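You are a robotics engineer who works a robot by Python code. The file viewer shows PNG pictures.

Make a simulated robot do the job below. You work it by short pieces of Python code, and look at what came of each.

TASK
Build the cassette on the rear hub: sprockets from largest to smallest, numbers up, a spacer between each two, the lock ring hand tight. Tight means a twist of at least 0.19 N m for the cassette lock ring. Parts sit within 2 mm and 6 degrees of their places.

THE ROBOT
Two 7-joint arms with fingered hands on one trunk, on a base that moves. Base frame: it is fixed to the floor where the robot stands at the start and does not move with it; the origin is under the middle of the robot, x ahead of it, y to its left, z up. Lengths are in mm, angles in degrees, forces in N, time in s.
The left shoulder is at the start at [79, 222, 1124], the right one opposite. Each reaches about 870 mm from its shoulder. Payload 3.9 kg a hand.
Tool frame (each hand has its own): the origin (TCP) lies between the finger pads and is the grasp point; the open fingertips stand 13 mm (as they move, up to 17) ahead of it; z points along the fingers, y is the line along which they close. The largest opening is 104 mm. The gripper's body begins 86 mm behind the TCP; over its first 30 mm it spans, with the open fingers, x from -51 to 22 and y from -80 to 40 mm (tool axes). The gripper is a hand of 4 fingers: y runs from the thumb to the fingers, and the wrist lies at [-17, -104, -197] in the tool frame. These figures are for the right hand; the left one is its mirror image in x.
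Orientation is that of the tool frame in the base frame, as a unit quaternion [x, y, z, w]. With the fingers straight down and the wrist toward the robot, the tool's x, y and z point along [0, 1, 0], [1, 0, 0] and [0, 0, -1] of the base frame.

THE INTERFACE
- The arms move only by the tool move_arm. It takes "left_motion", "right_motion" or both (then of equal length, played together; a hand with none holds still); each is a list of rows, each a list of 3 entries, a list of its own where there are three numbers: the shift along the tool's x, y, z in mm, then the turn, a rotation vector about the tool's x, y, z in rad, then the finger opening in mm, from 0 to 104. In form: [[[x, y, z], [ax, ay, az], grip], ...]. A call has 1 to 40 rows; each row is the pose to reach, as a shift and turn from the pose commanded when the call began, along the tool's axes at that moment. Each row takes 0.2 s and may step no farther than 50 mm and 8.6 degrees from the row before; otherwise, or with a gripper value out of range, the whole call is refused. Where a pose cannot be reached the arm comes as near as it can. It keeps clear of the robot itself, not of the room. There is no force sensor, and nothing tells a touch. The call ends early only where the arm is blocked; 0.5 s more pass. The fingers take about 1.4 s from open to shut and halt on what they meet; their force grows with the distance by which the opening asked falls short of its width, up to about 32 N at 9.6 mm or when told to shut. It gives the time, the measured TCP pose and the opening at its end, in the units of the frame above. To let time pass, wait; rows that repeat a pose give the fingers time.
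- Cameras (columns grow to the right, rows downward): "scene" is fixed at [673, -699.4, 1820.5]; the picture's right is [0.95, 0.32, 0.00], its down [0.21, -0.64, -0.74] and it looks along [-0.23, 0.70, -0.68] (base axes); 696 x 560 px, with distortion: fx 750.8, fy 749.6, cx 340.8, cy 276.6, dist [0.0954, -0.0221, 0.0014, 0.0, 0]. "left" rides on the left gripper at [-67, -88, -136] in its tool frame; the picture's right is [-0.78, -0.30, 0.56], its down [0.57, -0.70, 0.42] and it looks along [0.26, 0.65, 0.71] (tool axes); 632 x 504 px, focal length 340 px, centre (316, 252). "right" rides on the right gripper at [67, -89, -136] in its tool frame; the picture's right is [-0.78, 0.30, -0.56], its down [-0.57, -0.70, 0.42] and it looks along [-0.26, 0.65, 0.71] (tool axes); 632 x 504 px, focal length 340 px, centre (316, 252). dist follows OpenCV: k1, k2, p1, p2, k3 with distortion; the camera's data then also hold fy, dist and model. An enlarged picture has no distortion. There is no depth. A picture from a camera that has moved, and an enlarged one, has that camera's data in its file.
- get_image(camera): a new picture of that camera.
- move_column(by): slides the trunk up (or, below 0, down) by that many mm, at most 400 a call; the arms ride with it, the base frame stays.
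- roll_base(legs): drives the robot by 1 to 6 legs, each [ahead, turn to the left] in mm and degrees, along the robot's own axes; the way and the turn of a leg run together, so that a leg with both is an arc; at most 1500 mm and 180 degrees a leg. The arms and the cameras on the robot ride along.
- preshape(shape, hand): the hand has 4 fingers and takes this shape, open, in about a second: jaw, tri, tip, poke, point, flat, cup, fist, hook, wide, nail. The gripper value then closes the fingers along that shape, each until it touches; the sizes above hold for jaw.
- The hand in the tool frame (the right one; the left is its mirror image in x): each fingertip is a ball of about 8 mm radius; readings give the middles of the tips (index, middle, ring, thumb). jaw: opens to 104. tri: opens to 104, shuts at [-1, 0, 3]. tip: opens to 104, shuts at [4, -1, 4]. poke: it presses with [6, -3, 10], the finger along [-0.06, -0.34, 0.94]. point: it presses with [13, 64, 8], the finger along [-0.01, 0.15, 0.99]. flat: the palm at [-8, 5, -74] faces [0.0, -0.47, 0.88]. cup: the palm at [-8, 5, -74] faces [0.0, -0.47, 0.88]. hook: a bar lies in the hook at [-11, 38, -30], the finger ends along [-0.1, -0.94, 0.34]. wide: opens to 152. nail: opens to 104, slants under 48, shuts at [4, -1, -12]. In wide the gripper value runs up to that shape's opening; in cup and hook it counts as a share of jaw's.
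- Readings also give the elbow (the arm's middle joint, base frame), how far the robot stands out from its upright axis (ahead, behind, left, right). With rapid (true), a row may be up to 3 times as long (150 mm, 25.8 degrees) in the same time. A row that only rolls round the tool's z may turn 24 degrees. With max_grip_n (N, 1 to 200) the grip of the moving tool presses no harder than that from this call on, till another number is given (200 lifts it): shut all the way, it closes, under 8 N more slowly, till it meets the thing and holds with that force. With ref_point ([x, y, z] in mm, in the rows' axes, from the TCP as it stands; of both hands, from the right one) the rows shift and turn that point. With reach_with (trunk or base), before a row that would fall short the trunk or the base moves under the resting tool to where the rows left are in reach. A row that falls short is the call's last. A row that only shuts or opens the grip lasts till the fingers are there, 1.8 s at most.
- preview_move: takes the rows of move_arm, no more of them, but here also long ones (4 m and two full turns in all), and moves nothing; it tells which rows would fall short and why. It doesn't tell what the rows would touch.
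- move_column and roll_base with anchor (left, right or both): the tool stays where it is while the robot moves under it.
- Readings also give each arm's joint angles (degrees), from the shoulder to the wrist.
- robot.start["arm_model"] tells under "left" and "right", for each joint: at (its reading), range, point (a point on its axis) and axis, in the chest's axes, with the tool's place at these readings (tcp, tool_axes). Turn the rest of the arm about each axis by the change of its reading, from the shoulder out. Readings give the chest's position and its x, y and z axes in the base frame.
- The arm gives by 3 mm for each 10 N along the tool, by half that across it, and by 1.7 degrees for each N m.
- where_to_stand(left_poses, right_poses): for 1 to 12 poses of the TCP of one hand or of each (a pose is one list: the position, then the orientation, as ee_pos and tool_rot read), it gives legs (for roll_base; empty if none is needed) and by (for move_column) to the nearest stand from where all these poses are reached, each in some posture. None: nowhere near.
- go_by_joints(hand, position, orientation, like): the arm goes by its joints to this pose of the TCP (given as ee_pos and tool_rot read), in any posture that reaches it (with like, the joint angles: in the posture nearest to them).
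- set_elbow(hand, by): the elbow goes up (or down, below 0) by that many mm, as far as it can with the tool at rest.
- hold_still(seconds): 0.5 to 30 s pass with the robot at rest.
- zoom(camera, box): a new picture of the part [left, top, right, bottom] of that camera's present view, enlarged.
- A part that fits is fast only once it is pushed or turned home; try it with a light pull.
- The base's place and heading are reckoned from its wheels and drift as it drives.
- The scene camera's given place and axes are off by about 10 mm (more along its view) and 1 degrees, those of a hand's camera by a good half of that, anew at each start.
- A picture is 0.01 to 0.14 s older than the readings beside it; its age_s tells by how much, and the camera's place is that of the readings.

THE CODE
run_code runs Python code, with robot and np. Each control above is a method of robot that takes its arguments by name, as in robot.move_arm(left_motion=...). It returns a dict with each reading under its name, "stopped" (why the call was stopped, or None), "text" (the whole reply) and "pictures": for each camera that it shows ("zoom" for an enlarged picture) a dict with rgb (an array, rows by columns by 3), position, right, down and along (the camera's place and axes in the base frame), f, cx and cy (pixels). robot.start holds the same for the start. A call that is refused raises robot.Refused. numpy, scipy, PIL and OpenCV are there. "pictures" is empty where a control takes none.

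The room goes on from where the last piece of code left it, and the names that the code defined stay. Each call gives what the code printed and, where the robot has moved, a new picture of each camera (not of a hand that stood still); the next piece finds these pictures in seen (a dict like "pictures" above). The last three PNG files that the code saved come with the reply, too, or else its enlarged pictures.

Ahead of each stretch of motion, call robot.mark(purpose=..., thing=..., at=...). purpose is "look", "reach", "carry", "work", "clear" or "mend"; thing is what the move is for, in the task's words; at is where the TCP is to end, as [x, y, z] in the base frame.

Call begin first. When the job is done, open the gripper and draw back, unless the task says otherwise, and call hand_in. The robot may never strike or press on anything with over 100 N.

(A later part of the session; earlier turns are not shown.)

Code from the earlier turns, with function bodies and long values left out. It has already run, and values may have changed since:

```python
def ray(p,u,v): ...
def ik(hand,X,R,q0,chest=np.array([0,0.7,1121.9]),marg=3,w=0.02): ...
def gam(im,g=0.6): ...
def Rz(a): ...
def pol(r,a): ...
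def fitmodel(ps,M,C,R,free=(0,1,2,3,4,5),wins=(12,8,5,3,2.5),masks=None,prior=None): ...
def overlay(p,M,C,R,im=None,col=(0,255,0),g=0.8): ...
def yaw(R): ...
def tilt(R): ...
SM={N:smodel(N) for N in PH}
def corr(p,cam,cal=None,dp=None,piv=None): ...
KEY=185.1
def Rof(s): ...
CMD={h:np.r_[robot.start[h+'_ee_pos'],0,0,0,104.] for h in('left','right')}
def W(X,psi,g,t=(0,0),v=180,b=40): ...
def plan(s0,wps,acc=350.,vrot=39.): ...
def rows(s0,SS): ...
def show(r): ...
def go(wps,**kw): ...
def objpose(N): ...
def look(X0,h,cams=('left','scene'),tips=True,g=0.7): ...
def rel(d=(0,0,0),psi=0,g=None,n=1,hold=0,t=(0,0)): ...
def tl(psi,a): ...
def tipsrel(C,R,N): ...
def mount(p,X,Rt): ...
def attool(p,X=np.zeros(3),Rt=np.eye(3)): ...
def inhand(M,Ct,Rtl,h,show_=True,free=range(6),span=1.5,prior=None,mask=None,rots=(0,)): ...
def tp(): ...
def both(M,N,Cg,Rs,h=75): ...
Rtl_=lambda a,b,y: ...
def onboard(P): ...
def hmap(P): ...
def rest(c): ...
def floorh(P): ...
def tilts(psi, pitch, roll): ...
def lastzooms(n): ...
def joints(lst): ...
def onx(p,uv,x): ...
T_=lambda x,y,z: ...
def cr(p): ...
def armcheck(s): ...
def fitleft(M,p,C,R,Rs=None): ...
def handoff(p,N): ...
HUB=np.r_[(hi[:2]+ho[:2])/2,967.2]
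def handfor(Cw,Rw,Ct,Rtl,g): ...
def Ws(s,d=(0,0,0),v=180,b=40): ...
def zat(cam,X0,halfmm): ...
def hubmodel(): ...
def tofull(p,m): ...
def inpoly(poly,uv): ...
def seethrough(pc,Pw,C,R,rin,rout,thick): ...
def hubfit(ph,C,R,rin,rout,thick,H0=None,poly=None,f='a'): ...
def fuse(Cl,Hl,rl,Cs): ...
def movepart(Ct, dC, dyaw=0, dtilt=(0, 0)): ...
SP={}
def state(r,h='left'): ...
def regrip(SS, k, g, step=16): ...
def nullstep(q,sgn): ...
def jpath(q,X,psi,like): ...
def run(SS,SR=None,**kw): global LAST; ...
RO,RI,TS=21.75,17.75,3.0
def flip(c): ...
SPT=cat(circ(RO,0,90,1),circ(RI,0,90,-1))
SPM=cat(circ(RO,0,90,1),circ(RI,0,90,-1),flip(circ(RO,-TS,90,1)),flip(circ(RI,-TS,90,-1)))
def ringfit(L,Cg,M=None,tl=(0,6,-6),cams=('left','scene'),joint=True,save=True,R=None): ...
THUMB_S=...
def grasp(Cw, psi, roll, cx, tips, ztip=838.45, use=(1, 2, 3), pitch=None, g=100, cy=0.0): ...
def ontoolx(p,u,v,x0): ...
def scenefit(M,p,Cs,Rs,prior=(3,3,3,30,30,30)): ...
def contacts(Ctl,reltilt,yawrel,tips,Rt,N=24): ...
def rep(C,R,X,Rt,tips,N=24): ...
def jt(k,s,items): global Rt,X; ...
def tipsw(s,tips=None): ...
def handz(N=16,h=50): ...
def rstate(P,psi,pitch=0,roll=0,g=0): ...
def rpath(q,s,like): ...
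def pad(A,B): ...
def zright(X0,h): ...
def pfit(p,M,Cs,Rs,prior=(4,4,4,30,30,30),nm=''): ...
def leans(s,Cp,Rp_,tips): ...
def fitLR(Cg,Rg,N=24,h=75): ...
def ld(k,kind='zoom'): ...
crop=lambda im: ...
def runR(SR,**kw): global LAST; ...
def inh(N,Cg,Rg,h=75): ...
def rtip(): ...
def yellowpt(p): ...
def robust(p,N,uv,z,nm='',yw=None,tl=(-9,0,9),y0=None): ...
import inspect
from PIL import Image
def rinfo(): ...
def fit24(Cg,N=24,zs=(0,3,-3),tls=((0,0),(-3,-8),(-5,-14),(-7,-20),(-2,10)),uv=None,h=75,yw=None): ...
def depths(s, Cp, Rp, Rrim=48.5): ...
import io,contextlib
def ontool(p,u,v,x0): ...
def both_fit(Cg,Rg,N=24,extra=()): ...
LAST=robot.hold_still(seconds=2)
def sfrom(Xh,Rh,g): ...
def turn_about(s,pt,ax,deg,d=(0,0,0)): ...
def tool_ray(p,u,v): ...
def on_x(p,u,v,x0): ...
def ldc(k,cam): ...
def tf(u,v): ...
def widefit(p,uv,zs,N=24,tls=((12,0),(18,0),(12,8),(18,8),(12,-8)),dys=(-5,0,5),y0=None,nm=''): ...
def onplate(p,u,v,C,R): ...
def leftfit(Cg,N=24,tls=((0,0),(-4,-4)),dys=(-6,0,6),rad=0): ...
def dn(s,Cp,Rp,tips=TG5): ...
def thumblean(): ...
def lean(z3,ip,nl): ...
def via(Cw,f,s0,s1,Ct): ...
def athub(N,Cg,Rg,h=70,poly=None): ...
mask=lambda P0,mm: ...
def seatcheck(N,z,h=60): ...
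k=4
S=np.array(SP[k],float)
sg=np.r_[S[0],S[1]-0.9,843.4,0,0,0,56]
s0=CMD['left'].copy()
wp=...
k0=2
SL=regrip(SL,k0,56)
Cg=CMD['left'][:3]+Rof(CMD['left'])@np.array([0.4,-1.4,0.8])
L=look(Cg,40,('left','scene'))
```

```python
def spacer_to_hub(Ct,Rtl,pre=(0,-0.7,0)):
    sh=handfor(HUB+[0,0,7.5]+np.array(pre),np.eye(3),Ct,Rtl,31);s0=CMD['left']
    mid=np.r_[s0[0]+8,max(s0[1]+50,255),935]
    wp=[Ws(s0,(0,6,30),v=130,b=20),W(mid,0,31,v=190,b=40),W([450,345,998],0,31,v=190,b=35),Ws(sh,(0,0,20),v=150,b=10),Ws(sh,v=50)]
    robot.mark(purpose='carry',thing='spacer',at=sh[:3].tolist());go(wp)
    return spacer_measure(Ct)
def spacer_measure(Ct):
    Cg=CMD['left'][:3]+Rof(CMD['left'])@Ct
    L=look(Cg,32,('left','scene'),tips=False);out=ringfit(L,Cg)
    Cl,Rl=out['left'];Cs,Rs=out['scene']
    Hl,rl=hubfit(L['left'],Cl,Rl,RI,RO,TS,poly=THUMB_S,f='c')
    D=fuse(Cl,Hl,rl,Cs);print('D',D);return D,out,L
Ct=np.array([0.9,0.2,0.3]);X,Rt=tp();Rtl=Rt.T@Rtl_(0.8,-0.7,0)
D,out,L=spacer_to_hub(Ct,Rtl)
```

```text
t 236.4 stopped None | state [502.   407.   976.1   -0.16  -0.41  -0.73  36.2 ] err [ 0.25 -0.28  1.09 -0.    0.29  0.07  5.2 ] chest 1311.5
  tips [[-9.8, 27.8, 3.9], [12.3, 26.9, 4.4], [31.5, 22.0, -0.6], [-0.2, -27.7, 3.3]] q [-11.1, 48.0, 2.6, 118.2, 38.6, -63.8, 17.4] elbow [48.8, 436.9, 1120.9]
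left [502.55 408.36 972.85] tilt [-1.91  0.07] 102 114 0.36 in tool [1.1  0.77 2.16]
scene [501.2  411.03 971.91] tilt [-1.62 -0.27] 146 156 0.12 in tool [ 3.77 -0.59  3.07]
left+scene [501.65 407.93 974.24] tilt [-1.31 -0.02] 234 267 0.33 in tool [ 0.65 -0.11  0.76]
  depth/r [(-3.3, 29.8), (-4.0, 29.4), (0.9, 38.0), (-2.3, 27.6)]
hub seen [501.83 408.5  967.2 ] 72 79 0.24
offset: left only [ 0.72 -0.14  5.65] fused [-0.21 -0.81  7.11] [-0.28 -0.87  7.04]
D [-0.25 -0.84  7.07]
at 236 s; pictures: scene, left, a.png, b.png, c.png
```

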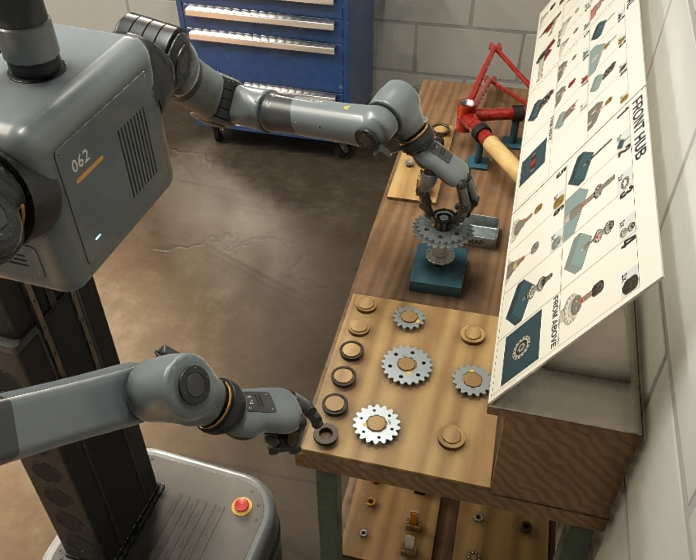

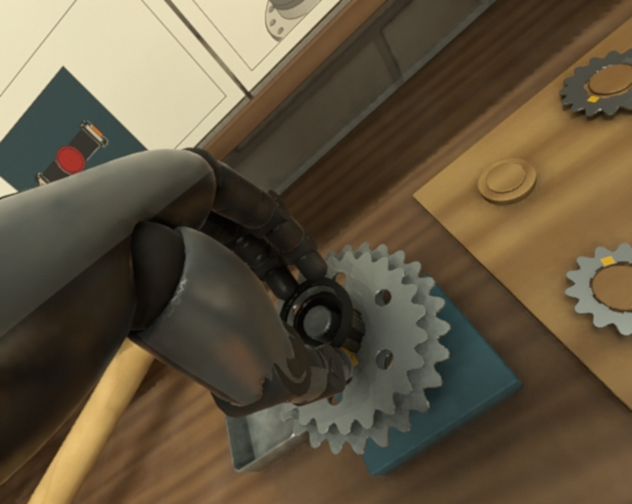

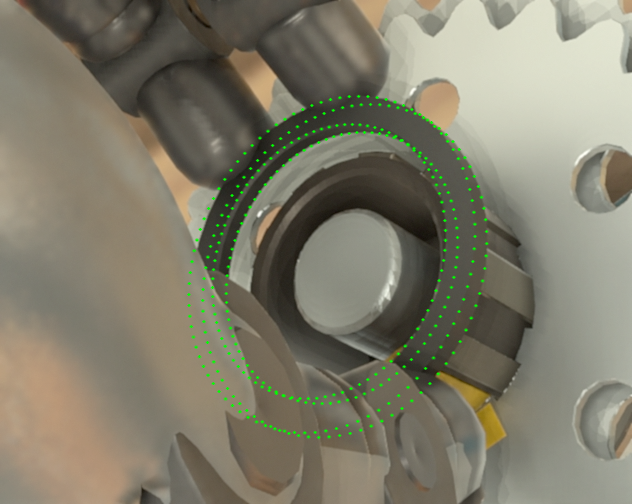

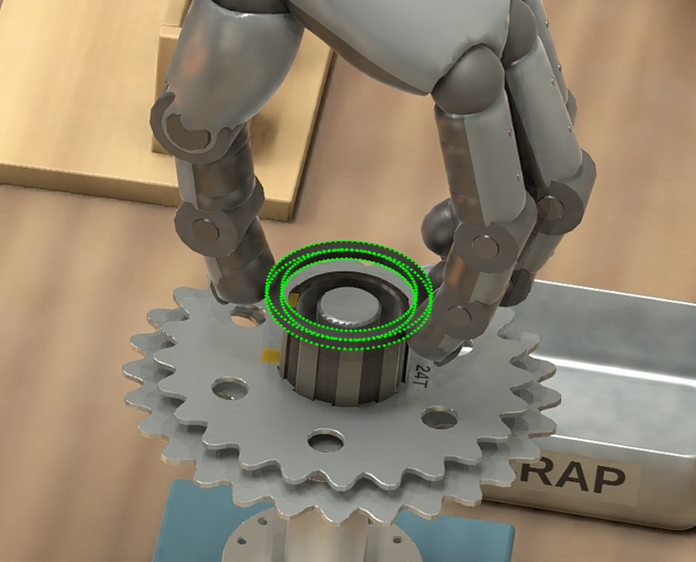

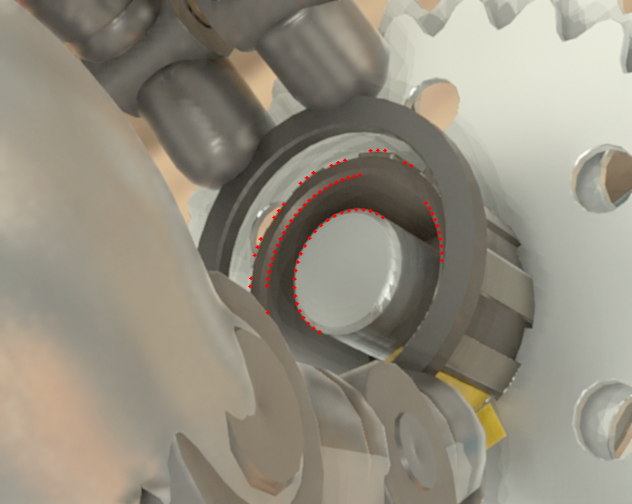

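```python
def spacer_down(D,tl_,Ct,ztop):
    s1=movepart(Ct,[-D[0],-D[1],-2.5],dtilt=tl_);s2=s1.copy();s2[2]-=6.5;s3=s2.copy();s3[2]=min(ztop+12.3,s2[2]-0.01)
    robot.mark(purpose='carry',thing='spacer',at=s3[:3].tolist())
    go([Ws(s1,v=16,b=1),Ws(s2,v=16,b=1),Ws(s3,v=25)])
    Cg=CMD['left'][:3]+Rof(CMD['left'])@Ct
    L=look(Cg,32,('left','scene'),tips=False);return ringfit(L,Cg)
out=spacer_down(D,(-1.5,-0.1),np.array([0.65,-0.1,0.76]),947.8)
```

```text
t 237.9 stopped None | state [501.3  408.   960.1   -0.32  -0.89   0.41  36.5 ] err [-0.71 -0.12  0.   -0.16 -0.09 -0.29  5.5 ] chest 1311.4
  tips [[-9.8, 27.8, 3.9], [12.3, 26.9, 4.4], [31.5, 22.0, -0.6], [-0.2, -27.7, 3.3]] q [-10.4, 47.6, 1.3, 116.0, 38.9, -63.2, 16.8] elbow [51.9, 437.9, 1114.9]
left [503.41 409.38 957.14] tilt [-1.49 -0.91] 68 81 0.57 in tool [1.31 1.42 2.93]
scene [501.41 411.76 958.77] tilt [-0.4  -5.94] 89 124 0.91 in tool [ 3.66 -0.61  1.28]
left+scene [501.6  408.54 959.96] tilt [ 0.2  -1.24] 148 204 0.8 in tool [ 0.42 -0.41  0.13]
  depth/r [(-3.5, 30.0), (-4.8, 29.7), (-0.5, 38.3), (-3.0, 27.3)]
at 238 s; pictures: scene, left, a.png, b.png
```

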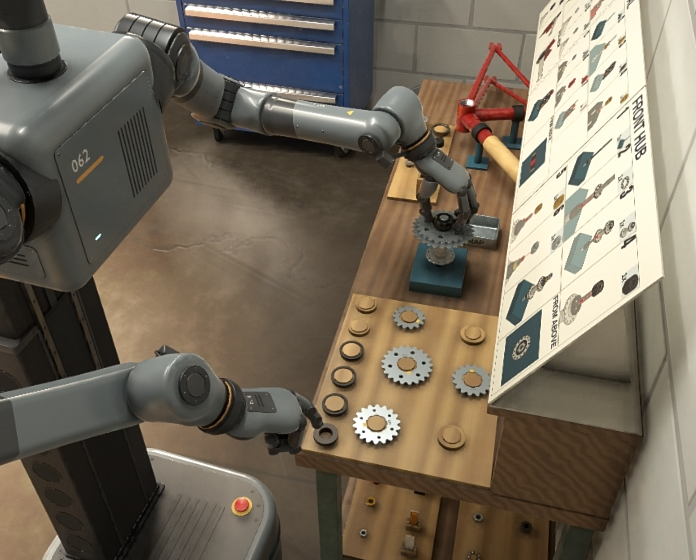

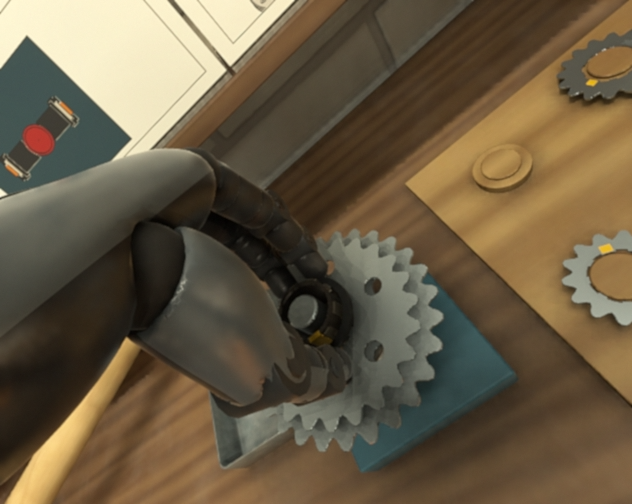

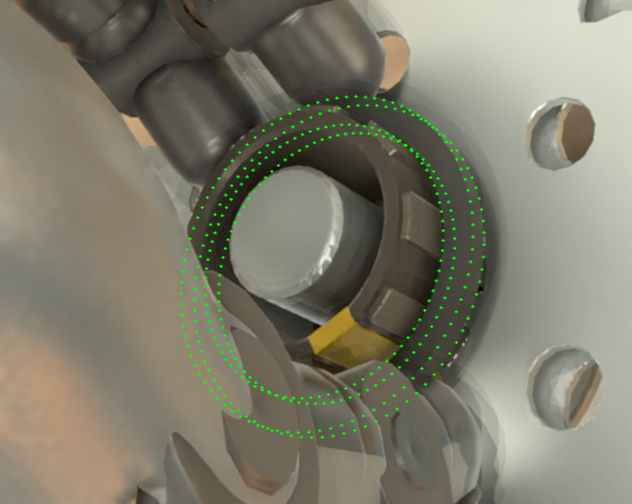

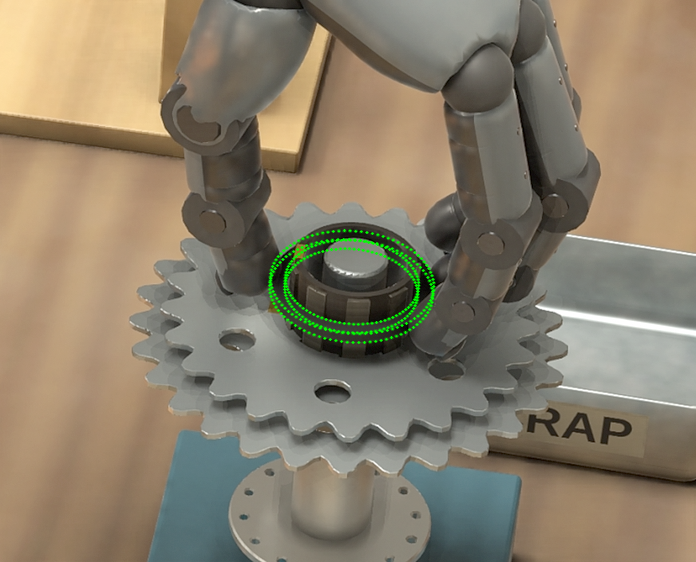

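```python
s0=CMD['left'].copy()
for roll in(0,12,18):
  for psi in(-100,-110,-120,-130,-140):
    SS=[np.r_[502,409,1000,p,tilts(p,0,roll*min(1,abs(p)/40)),31] for p in np.linspace(0,psi,8)]+[np.r_[502,409,960,psi,tilts(psi,0,roll),31]]
    tx=robot.preview_move(left_motion=rows(s0,np.array(SS)))['text'];print(roll,psi,tx[:150].replace('\n',' | ') if not tx.startswith('every') else 'ok')
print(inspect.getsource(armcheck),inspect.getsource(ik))
```

```text
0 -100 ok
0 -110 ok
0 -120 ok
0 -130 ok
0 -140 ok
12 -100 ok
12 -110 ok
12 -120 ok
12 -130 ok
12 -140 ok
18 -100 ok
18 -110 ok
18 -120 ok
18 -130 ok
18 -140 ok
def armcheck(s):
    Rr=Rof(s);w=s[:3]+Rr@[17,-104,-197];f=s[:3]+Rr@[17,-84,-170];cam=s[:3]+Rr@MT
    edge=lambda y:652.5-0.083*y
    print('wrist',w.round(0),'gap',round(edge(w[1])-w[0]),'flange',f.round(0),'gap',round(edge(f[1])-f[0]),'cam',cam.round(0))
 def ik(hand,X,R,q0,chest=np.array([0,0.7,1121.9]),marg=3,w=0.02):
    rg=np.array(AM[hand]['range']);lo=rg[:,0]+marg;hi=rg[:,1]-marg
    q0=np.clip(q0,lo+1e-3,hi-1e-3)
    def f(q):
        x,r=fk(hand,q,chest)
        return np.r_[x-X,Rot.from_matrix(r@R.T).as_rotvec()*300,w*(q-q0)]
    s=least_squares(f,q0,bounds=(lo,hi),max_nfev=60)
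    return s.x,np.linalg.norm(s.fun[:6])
at 238 s; pictures: scene
```

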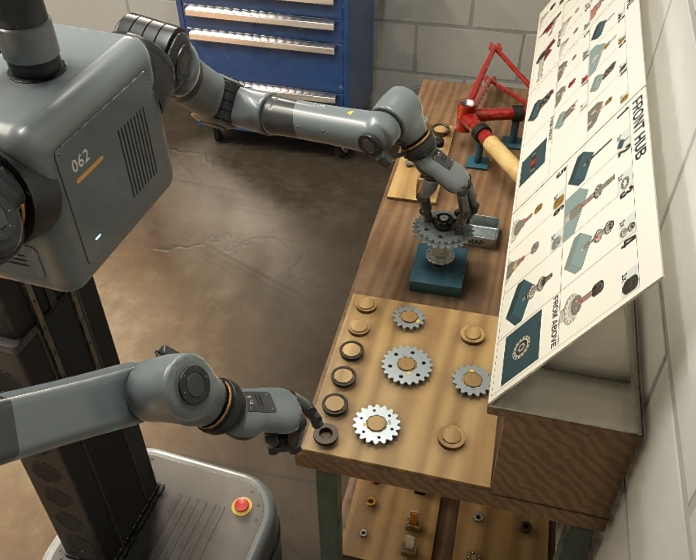

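```python
z_=robot.zoom(camera='scene',box=[470,250,690,430])['pictures']['zoom'];Image.fromarray(z_['rgb']).save('a.png')
seen['right']=robot.get_image(camera='right')['pictures']['right'];Image.fromarray(seen['right']['rgb']).save('b.png')
print(z_['rgb'].shape)
```

```text
(562, 696, 3)
at 238 s; pictures: a.png, b.png
```

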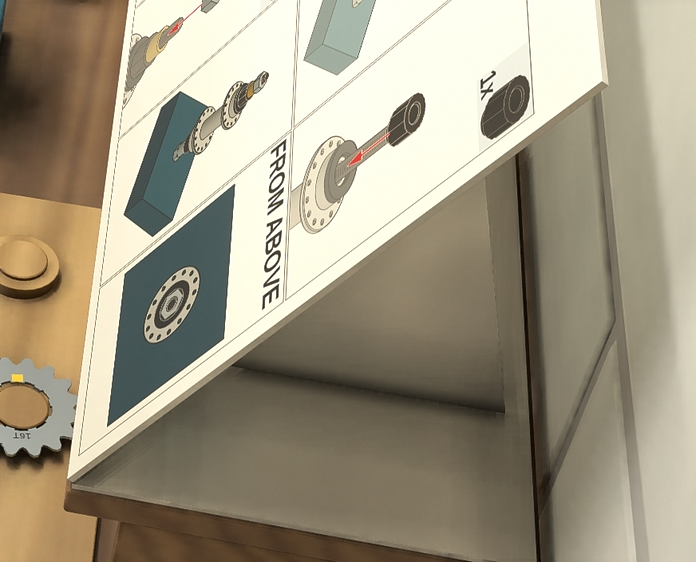

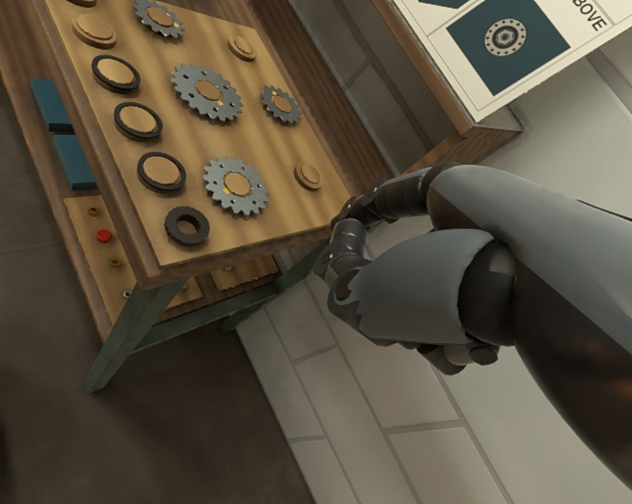

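```python
ps=corr(z_,'scene');pr=corr(seen['right'],'right')
def rr(p,u,v):
    d=ray(p,u,v)
    return d if isinstance(d,tuple) else (p['position'],d)
def tri2(a,b):
    (o1,d1),(o2,d2)=a,b;x=np.linalg.lstsq(np.c_[d1,-d2],o2-o1,rcond=None)[0];return (o1+x[0]*d1+o2+x[1]*d2)/2,np.linalg.norm(o1+x[0]*d1-o2-x[1]*d2)
P0_,e=tri2(rr(ps,68,480),rr(pr,475,122));print(P0_,e)
o,d1=rr(pr,475,122);_,d2=rr(pr,632,15);n=np.cross(d1,d2);os_,ds=rr(ps,602,82);P1_=os_+ds*((o-os_)@n)/(ds@n);print(P1_)
n2=np.array([-0.083,1,0]);P1b=os_+ds*((P0_-os_)@n2)/(ds@n2);print(P1b)
def shelfgap(P):
    P=np.atleast_2d(P);k=(P1b[0]-P0_[0])/(P1b[2]-P0_[2]);xe=P0_[0]-0.083*(P[:,1]-P0_[1])+k*np.maximum(P[:,2]-P0_[2],0)
    return ((xe-P[:,0])*np.where(P[:,2]>P0_[2],1/np.hypot(1,k),1)).round(0)
for psi,roll in((-125,12),(-135,12),(-135,18),(-110,0)):
    s=np.r_[502,409,958,psi,tilts(psi,0,roll),31];Rr_=Rof(s)
    print(psi,roll,shelfgap(s[:3]+np.array([[17,-104,-197],[17,-84,-170],[10,-60,-120],[0,-69,-70],[51,0,-100]])@Rr_.T))
```

```text
[ 656.46  -46.34 1026.35] 0.955733338663056
[ 808.84  -18.75 1274.09]
[ 805.89  -33.94 1286.43]
-125 12 [65. 67. 68. 53. 63.]
-135 12 [60. 63. 65. 47. 71.]
-135 18 [45. 51. 56. 50. 62.]
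-110 0 [114. 108.  97.  77.  77.]
at 238 s; pictures: none, as the robot has not moved
```

```python
robot.mark(purpose='clear',thing='spacer',at=(CMD['left'][:3]+[0,0,35]).tolist())
run(rel(g=52,n=1))
c21=np.array([504.4,146.8,841.0])
hv=np.r_[506,156,900,-8,tilts(-8,1,-8),108]
s0=CMD['left'].copy()
SL=plan(s0,[Ws(s0,(0,0,36),v=110,b=14),W([500,320,992],-3,80,t=(2,-0.5),v=190,b=40),Ws(hv,(0,25,25),v=190,b=30),Ws(hv,v=120)]);SL[:2,6]=52;SL=regrip(SL,2,108)
P=c21+np.r_[pol(39.0,262),0]
r1=rstate([P[0]-18,P[1]-50,895],68,9,0,104);r2=rstate([P[0],P[1],860],68,9,0,104);r3=rstate([P[0],P[1],849],68,9,0,104);r4=rstate([P[0],P[1]-0.3,839.8],68,9,0,104)
SR=plan(CMD['right'],[Ws(r1,v=180,b=35),Ws(r2,v=120,b=6),Ws(r3,v=50,b=1),Ws(r4,v=18)])
print(len(SL),len(SR));SL,SR=pad(SL,SR)
robot.mark(purpose='reach',thing='21T sprocket',at=hv[:3].tolist())
run(SL,SR);t=rinfo()
C,R=leftfit([504.4,145.5,849.],N=21,tls=((-3,-19),(-2,-12),(0,0)),dys=(-4,0,4))
print('tip in plate',R.T@(t-C))
ps=corr(zat('scene',np.r_[HUB[:2],951],36),'scene');c,r_,i=fitmodel([ps],SPM,np.r_[HUB[:2],951],np.eye(3),free=(2,3,4),wins=(10,6,4));print('spacer',c,tilt(r_),i['inl'],i['n']);Image.fromarray(overlay(ps,SPM,c,r_,g=0.6)).save('b.png')
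```

```text
t 239.1 stopped None | state [501.5  408.1  959.8   -0.32  -0.89   0.41  51.1 ] err [-0.51 -0.02 -0.3  -0.16 -0.09 -0.29 -0.9 ] chest 1311.4
  tips [[-9.5, 32.5, 4.2], [11.2, 34.2, 4.2], [32.4, 33.7, 0.4], [-0.6, -35.2, 2.2]] q [-10.4, 47.6, 1.3, 116.0, 38.8, -63.1, 16.8] elbow [51.9, 437.9, 1114.9]
11 14
t 242.1 stopped None | state [505.3  154.9  900.5   -8.21   7.97  -2.2  105.8 ] err [-0.7  -1.1   0.5  -0.21  0.19 -0.09 -2.2 ] chest 1309.6
  tips [[-11.3, 59.6, 3.5], [11.0, 61.9, 3.8], [34.6, 62.4, -1.0], [-0.6, -62.6, 0.0]] q [3.3, 30.7, -38.2, 114.5, -3.5, -70.4, 38.1] elbow [110.2, 353.0, 1054.2]
right tip read [499.35 108.5  839.77] cmd [498.97 107.88 839.8 ]
left [505.34 144.64 847.33] 296.8 [ -2.31 -19.61] 190 190 0.22
tip in plate [ 30.48 -20.97   5.51]
spacer [501.95 408.88 950.7 ] [ 0.14 -0.62] 122 154
at 242 s; pictures: scene, right, left, a.png, b.png
```

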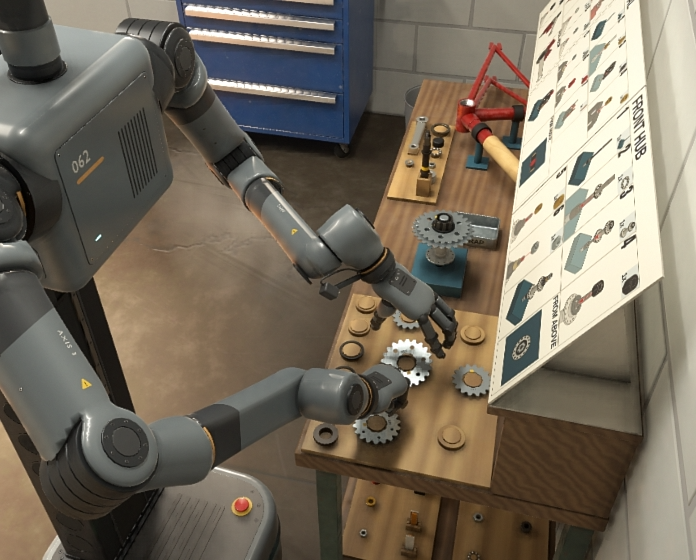

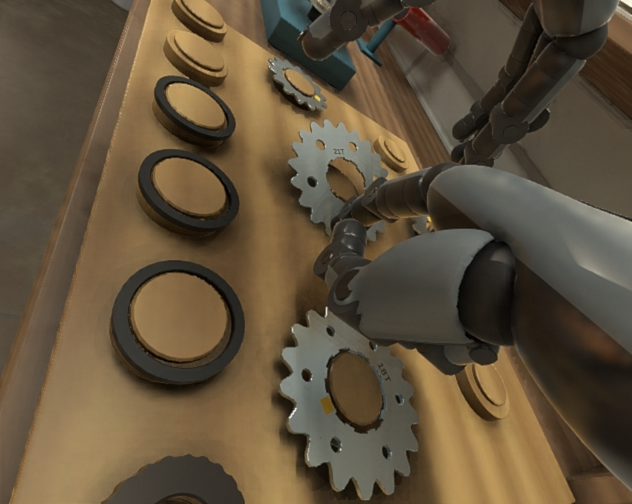

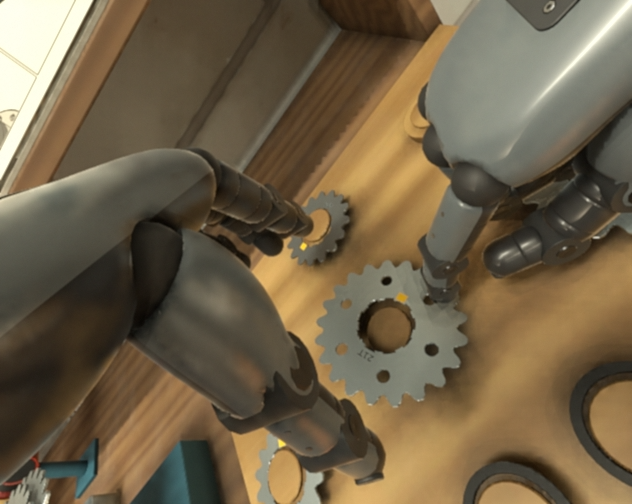

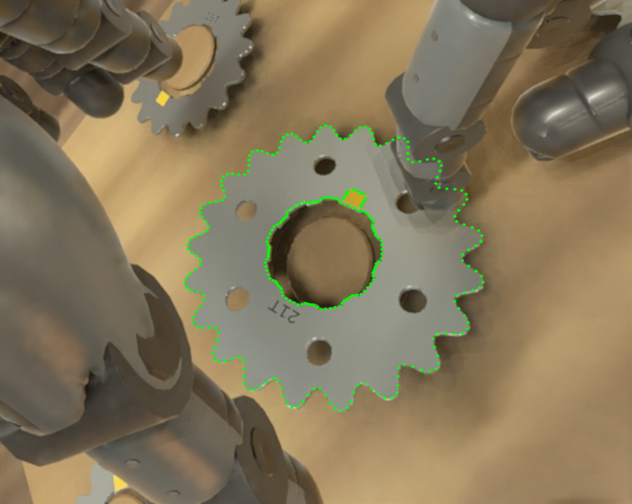

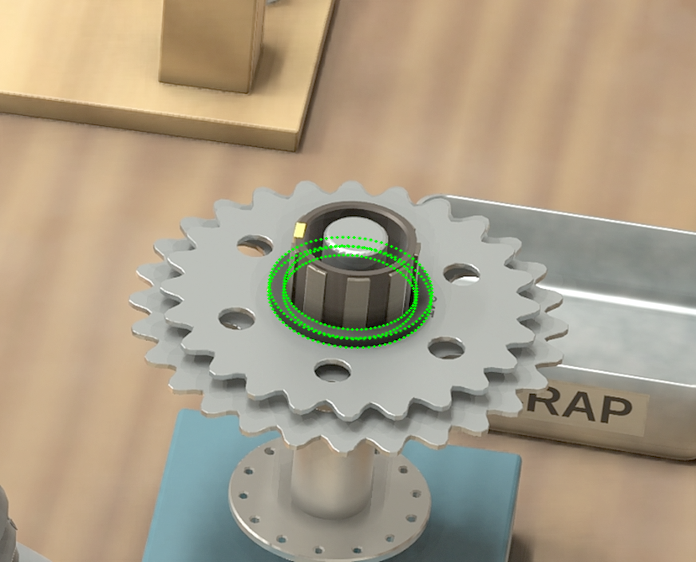

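```python
seen['right']=robot.get_image(camera='right')['pictures']['right']
zr=zright(C,65);Cr,Rr=pfit(corr(zr,'right'),SM[21],[C+[1.5,1,0.6]],[R],nm='right')
Cp,Rp=C.copy(),R.copy()
TG7=[(-11.7,54,4.5),(11.3,54,4.2),(34,43,0.5),(0,-48,3.5)]
for psi in(-4,-8,-12):
  for roll in(-6,-10,-14):
    for cx in(-2,1):
        with contextlib.redirect_stdout(io.StringIO()): s=grasp(Cp,psi,roll,cx,TG7,ztip=838.0,use=(0,1,2,3),g=108,cy=3.5)
        Rh=Rof(s);print(psi,roll,cx,'depths',dn(s,Cp,Rp,TG7),'Ct',(Rh.T@(Cp-s[:3])).round(1),'rel',np.degrees((Rh.T@Rp[:,2])[:2]).round(1))
```

```text
right [505.79 144.95 846.56] 296.68 [ -2.41 -19.66] 125 132 0.15
-4 -6 -2 depths [6.3, 11.6, 13.6, 8.6] Ct [-1.1  3.6 -4.9] rel [-14.    0.3]
-4 -6 1 depths [5.2, 10.6, 12.6, 7.6] Ct [ 1.9  3.6 -4.6] rel [-14.    0.3]
-4 -10 -2 depths [6.3, 10.0, 10.5, 8.6] Ct [-0.5  3.6 -4.5] rel [-10.1   0.7]
-4 -10 1 depths [5.2, 9.0, 9.5, 7.6] Ct [ 2.5  3.6 -4. ] rel [-10.1   0.7]
-4 -14 -2 depths [6.3, 8.4, 7.4, 8.6] Ct [ 0.1  3.7 -4.1] rel [-6.1  1.2]
-4 -14 1 depths [5.3, 7.4, 6.4, 7.6] Ct [ 3.   3.6 -3.4] rel [-6.1  1.2]
-8 -6 -2 depths [5.0, 10.4, 12.7, 9.8] Ct [-1.1  3.6 -4.9] rel [-14.    1.6]
-8 -6 1 depths [4.0, 9.3, 11.6, 8.8] Ct [ 1.9  3.6 -4.6] rel [-14.    1.6]
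-8 -10 -2 depths [5.1, 8.8, 9.6, 9.8] Ct [-0.5  3.6 -4.5] rel [-10.1   2.1]
-8 -10 1 depths [4.0, 7.8, 8.5, 8.8] Ct [ 2.5  3.6 -4. ] rel [-10.1   2.1]
-8 -14 -2 depths [5.1, 7.2, 6.5, 9.8] Ct [ 0.1  3.7 -4.1] rel [-6.1  2.5]
-8 -14 1 depths [4.0, 6.2, 5.4, 8.8] Ct [ 3.   3.6 -3.4] rel [-6.1  2.5]
-12 -6 -2 depths [3.8, 9.1, 11.7, 11.1] Ct [-1.1  3.6 -4.9] rel [-13.9   3. ]
-12 -6 1 depths [2.8, 8.1, 10.6, 10.0] Ct [ 1.9  3.6 -4.6] rel [-13.9   3. ]
-12 -10 -2 depths [3.9, 7.6, 8.6, 11.1] Ct [-0.5  3.6 -4.5] rel [-10.    3.5]
-12 -10 1 depths [2.8, 6.6, 7.6, 10.0] Ct [ 2.5  3.6 -4. ] rel [-10.    3.5]
-12 -14 -2 depths [3.9, 6.0, 5.5, 11.1] Ct [ 0.1  3.7 -4.1] rel [-6.1  3.9]
-12 -14 1 depths [2.8, 5.0, 4.5, 10.0] Ct [ 3.   3.6 -3.4] rel [-6.1  3.9]
at 242 s; pictures: 812_zoom.png
```

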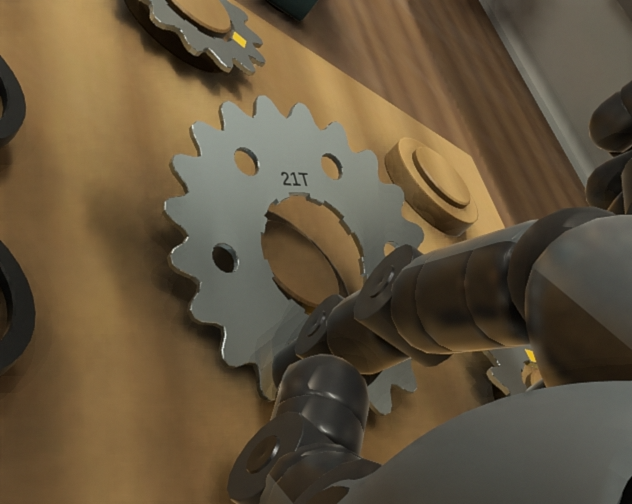

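```python
sg=grasp(Cp-[0,0,0.3],-6,-10,0,TG7,ztip=838.0,use=(0,1,2,3),g=110,cy=5.5)
Rh=Rof(sg);print(sg,dn(sg,Cp,Rp,TG7),(Rh.T@(Cp-sg[:3])).round(1))
robot.mark(purpose='reach',thing='21T sprocket',at=sg[:3].tolist())
SL=plan(CMD['left'],[Ws(sg,-Rh[:,2]*30,v=120,b=12),Ws(sg,v=70)]);SL[:,6]=111
run(np.r_[SL,SL[-1:]])
run(rel(g=56,n=1),max_grip_n=4)
t=rinfo()
C,R,Cr,Rr,zr=both_fit(Cp,Rp,N=21)
X,Rt=tp();z3=zat('left',X+Rt@np.array([0,-50,-10.]),28);Image.fromarray(gam(z3['rgb'],0.5)).save('b.png')
```

```text
pitch 1.7 tips z [838.   842.29 849.55 838.01] r [50.  49.8 49.7 53.4]
[499.8  144.49 842.87  -6.     9.77  -2.74 110.  ] [5.0, 8.7, 9.4, 8.5] [ 1.5  5.6 -4.1]
t 243.8 stopped None | state [498.9  143.5  843.4   -6.19   9.69  -2.72 109.1 ] err [-0.9  -0.99  0.53 -0.19 -0.08  0.02 -1.9 ] chest 1310.8
  tips [[-11.3, 59.6, 3.5], [11.3, 63.0, 1.7], [35.2, 62.7, -1.7], [0.1, -62.7, -1.5]] q [2.4, 27.5, -43.0, 104.9, -12.3, -64.2, 44.6] elbow [103.6, 338.4, 1048.1]
t 245.3 stopped None | state [498.8  143.7  842.9   -6.26   9.68  -2.72  81.9 ] err [-1.   -0.79  0.03 -0.26 -0.09  0.01 25.9 ] chest 1310.8
  tips [[-10.9, 50.1, 3.5], [10.8, 45.2, 3.1], [33.2, 42.4, 0.1], [0.5, -46.9, 4.5]] q [2.5, 27.5, -43.0, 104.8, -12.2, -64.2, 44.5] elbow [103.6, 338.4, 1048.1]
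right tip read [499.38 108.03 840.03] cmd [498.97 107.88 839.8 ]
left [501.72 145.76 849.13] 300.9 [ -8.07 -20.36] 93 104 0.29
  in tool [ 2.52  1.95 -5.86] rel tilt [-11.67  -4.23] depth/r [(10.0, 49.9), (13.6, 42.8), (15.1, 48.8), (6.1, 49.6)]
right [502.23 146.15 850.08] 300.52 [ -8.39 -19.86] 119 132 0.21
at 245 s; pictures: scene, right, left, a.png, c.png, b.png
```

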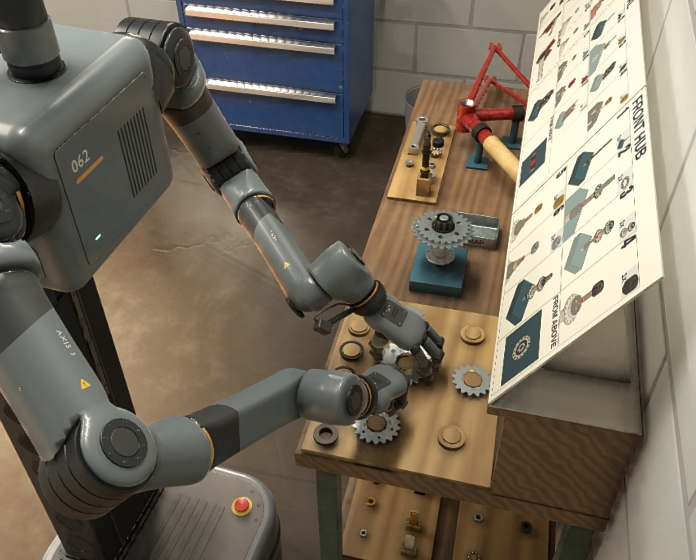

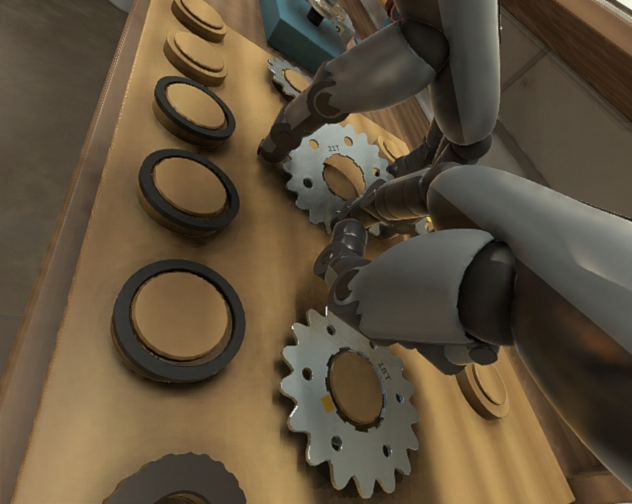

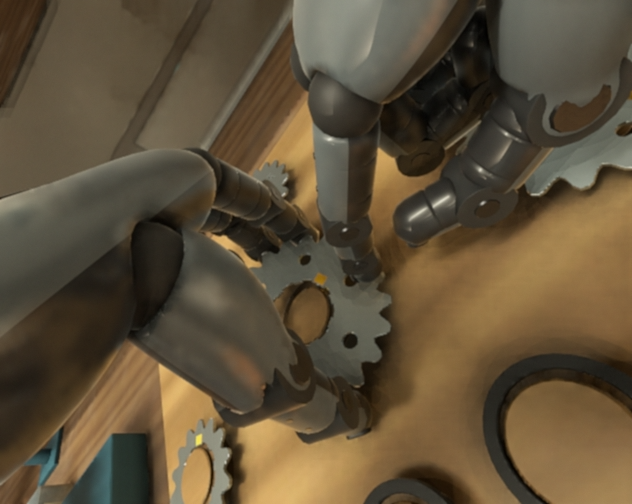

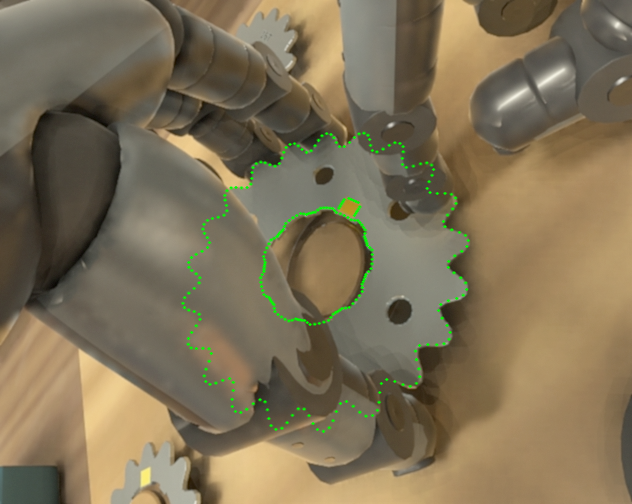

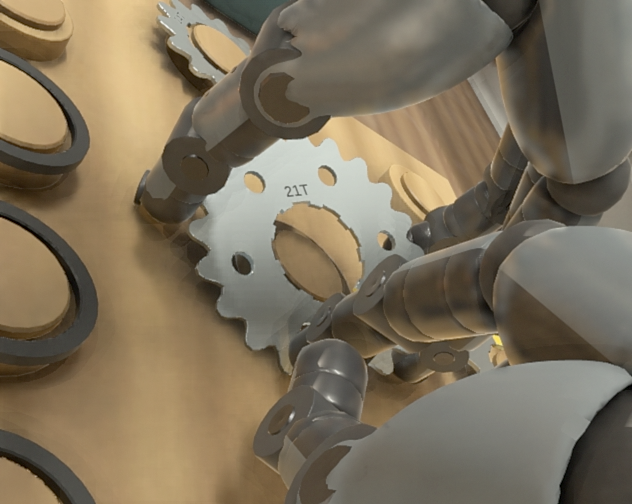

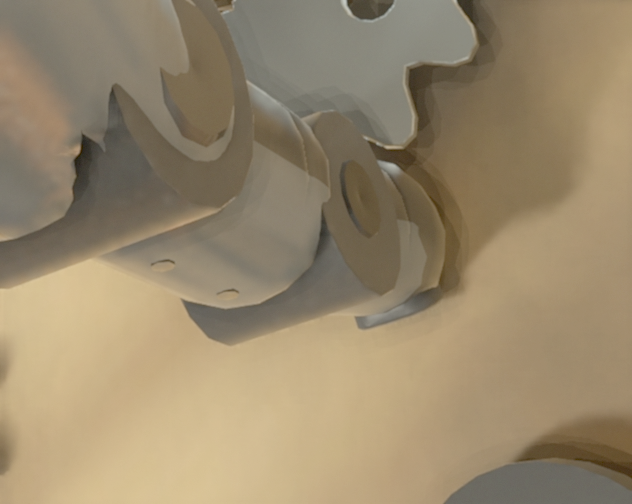

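```python
def lean2(z3,ip):
    tp_=np.array(LAST['left_fingertips'][3]);a=on_x(z3,*ip,-12.3+0.75*tp_[0]);print('IP',a,'tip',tp_,'lean',np.degrees(np.arctan2(a[1]-tp_[1],tp_[2]-a[2])).round(1))
lean2(z3,(360,198));print(tipsw(CMD['left']))
pz=corr(zr,'right');print('IP by right cam',ontool(pz,196,167,-11.5))
```

```text
IP [-11.9 -50.5 -20. ] tip [  0.5 -46.9   4.5] lean -8.4
[[548.66 129.04 839.01]
 [545.95 150.76 843.02]
 [545.27 172.49 849.78]
 [453.45 150.76 837.14]]
IP by right cam [-11.5  -49.48 -21.4 ]
at 245 s; pictures: none, as the robot has not moved
```

```python
ey=np.r_[pol(1,CMD['left'][3]),0]
robot.mark(purpose='reach',thing='21T sprocket',at=(CMD['left'][:3]-5*ey).tolist())
run(rel(d=-5*ey+[0,0,0.5],n=4,hold=1))
t=rinfo()
C,R,Cr,Rr,zr=both_fit(C,R,N=21)
X,Rt=tp();z3=zat('left',X+Rt@np.array([0,-50,-10.]),28);Image.fromarray(gam(z3['rgb'],0.5)).save('b.png')
```

```text
t 246.5 stopped None | state [494.8  145.2  843.1   -6.1    9.68  -2.71  81.8 ] err [-0.02  0.19 -0.27 -0.1  -0.08  0.03 25.8 ] chest 1310.8
  tips [[-10.9, 50.4, 4.2], [10.8, 45.2, 3.1], [33.2, 42.4, 0.1], [-0.3, -46.9, 3.9]] q [1.7, 27.8, -43.0, 105.6, -12.6, -64.3, 44.7] elbow [101.8, 339.7, 1045.4]
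right tip read [499.68 108.31 840.06] cmd [498.97 107.88 839.8 ]
left [502.18 148.26 844.96] 302.65 [-11.45 -20.69] 93 112 0.55
  in tool [ 4.21  7.   -0.67] rel tilt [-12.46  -7.62] depth/r [(7.2, 45.6), (10.2, 37.6), (11.8, 44.2), (-3.7, 54.2)]
right [499.57 146.39 850.42] 302.26 [ -8.95 -20.66] 122 135 0.19
at 247 s; pictures: scene, right, left, a.png, c.png, b.png
```

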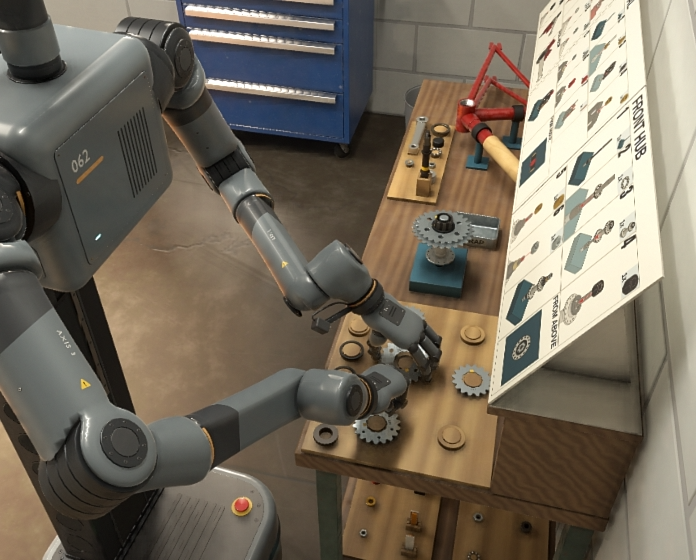

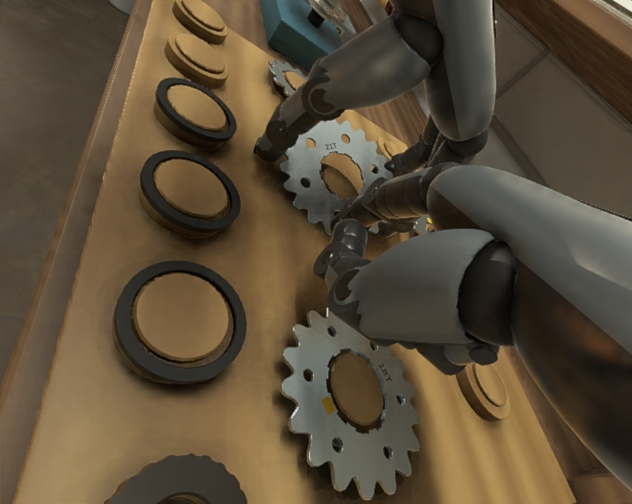

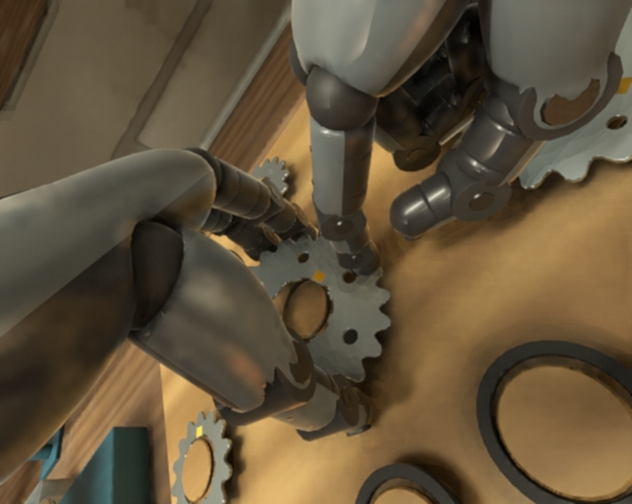

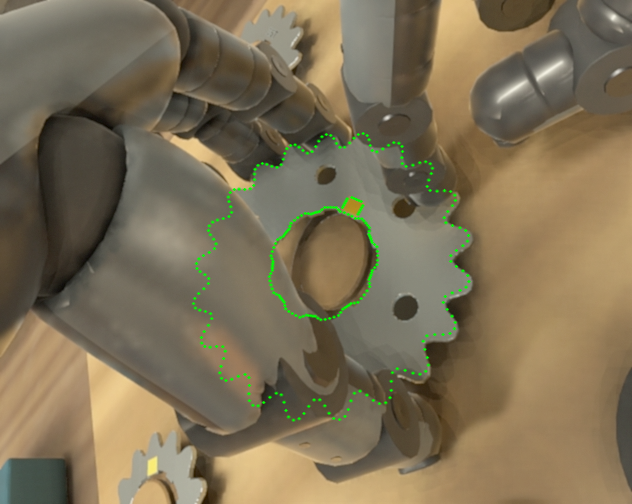

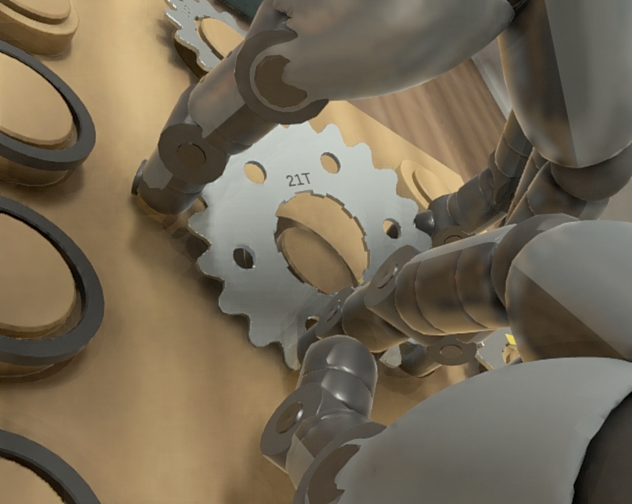

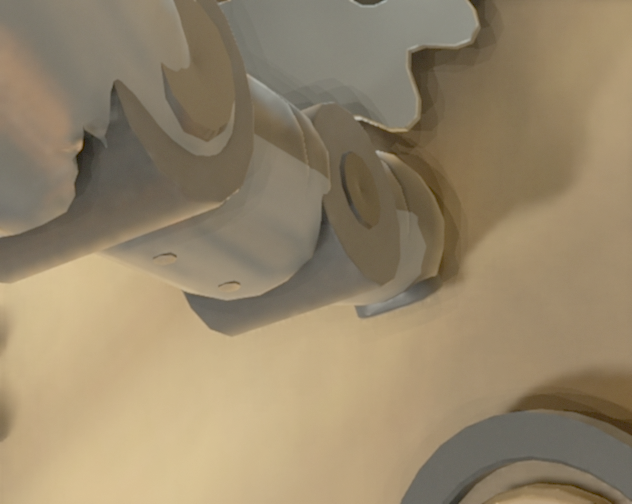

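```python
C0_=Cr-[0.5,0.4,0.9];R0_=Rr.copy();X,Rt=tp();print('before: in tool',Rt.T@(C0_-X),dn(CMD['left'],C0_,R0_,LAST['left_fingertips']))
sr=CMD['right'].copy();sr[:3]+=[-8,-28,20]
SR=plan(CMD['right'],[Ws(CMD['right'],(-1,-4,4),v=60,b=3),Ws(sr,v=100)])
SL=np.r_[np.repeat(CMD['left'][None],2,0),plan(CMD['left'],[Ws(CMD['left'],(0,0,7),v=25)])]
SL,SR=pad(SL,SR)
robot.mark(purpose='carry',thing='21T sprocket',at=SL[-1][:3].tolist())
run(SL,SR)
C,R,Cr,Rr,zr=both_fit(C0_+[0,0,7],R0_,N=21,extra=((7,0),(7,7),(-7,7)))
```

```text
before: in tool [ 2.46  4.29 -5.69] [11.0, 14.0, 15.5, 4.2]
t 247.7 stopped None | state [494.8  144.9  848.9   -6.26   9.69  -2.56  81.  ] err [-0.02 -0.11 -1.47 -0.26 -0.08  0.17 25.  ] chest 1310.8
  tips [[-12.0, 50.5, 5.1], [11.4, 44.2, 3.5], [33.2, 42.4, 0.1], [-1.6, -47.4, 3.7]] q [1.7, 28.0, -42.8, 106.8, -12.2, -65.2, 44.2] elbow [100.1, 337.7, 1051.2]
left [497.55 145.81 856.26] 302.81 [ -9.38 -24.38] 116 129 0.31
  in tool [ 2.08  2.78 -5.55] rel tilt [-16.09  -5.28] depth/r [(10.6, 49.8), (15.1, 40.7), (17.8, 47.5), (3.2, 51.1)]
right [496.42 146.39 855.89] 302.58 [ -9.33 -24.29] 136 143 0.23
at 248 s; pictures: scene, right, left, a.png, c.png
```

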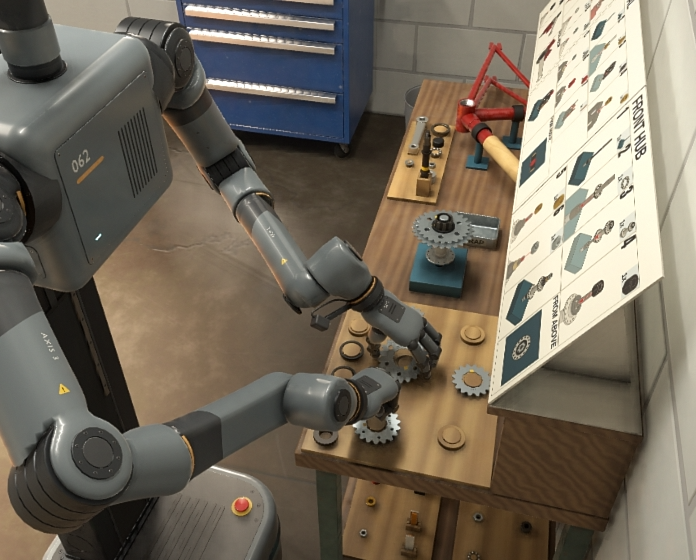

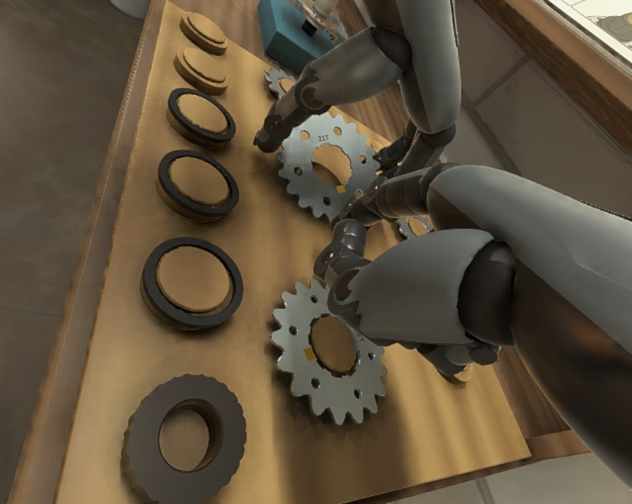

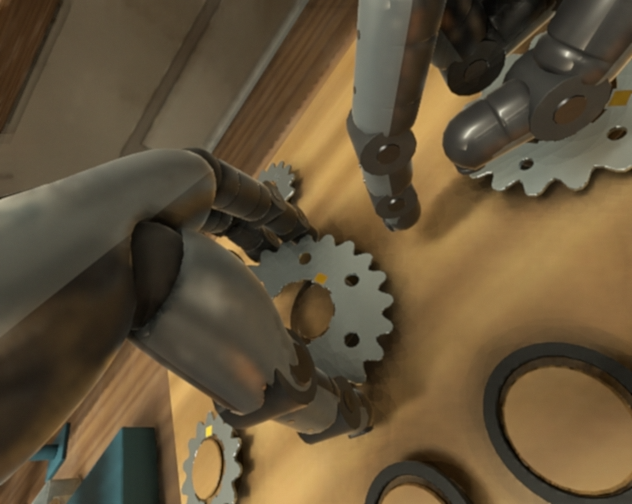

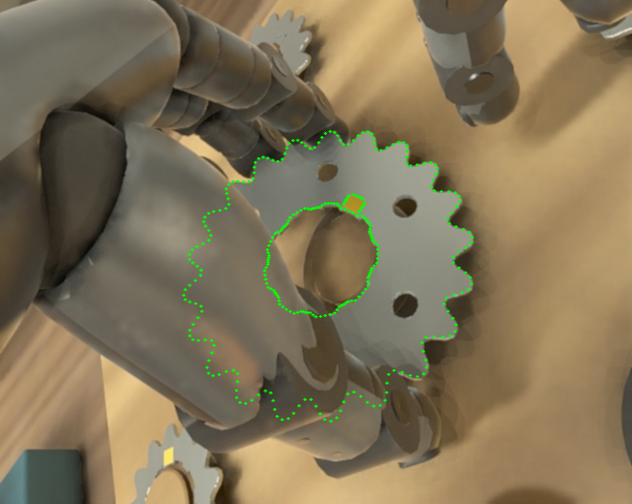

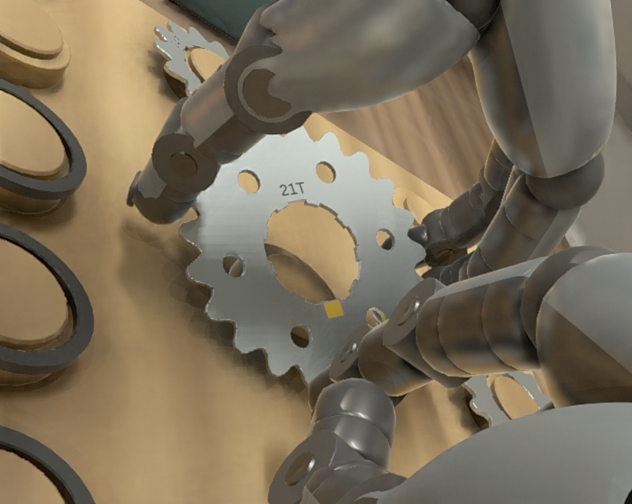

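```python
LAST=robot.hold_still(seconds=2);show(LAST)
C,R,Cr,Rr,zr=both_fit(C,R,N=21,extra=((7,0),(7,7),(-7,7)))
```

```text
t 249.7 stopped None | state [495.1  144.7  849.    -6.26   9.68  -2.72  78.5 ] err [ 0.28 -0.31 -1.37 -0.26 -0.09  0.01 22.5 ] chest 1310.8
  tips [[-10.9, 49.3, 5.2], [11.5, 41.5, 3.7], [32.5, 40.1, 0.0], [-1.6, -47.4, 3.7]] q [1.7, 28.0, -42.8, 106.8, -12.2, -65.2, 44.2] elbow [100.1, 337.7, 1051.2]
left [496.64 145.57 857.57] 302.77 [ -9.08 -24.77] 118 126 0.3
  in tool [ 1.98  1.95 -6.91] rel tilt [-16.46  -4.79] depth/r [(11.8, 49.1), (16.2, 38.8), (18.6, 45.7), (5.0, 50.4)]
right [496.02 145.5  857.  ] 302.46 [ -9.44 -24.31] 138 143 0.21
at 250 s; pictures: scene, a.png, c.png
```

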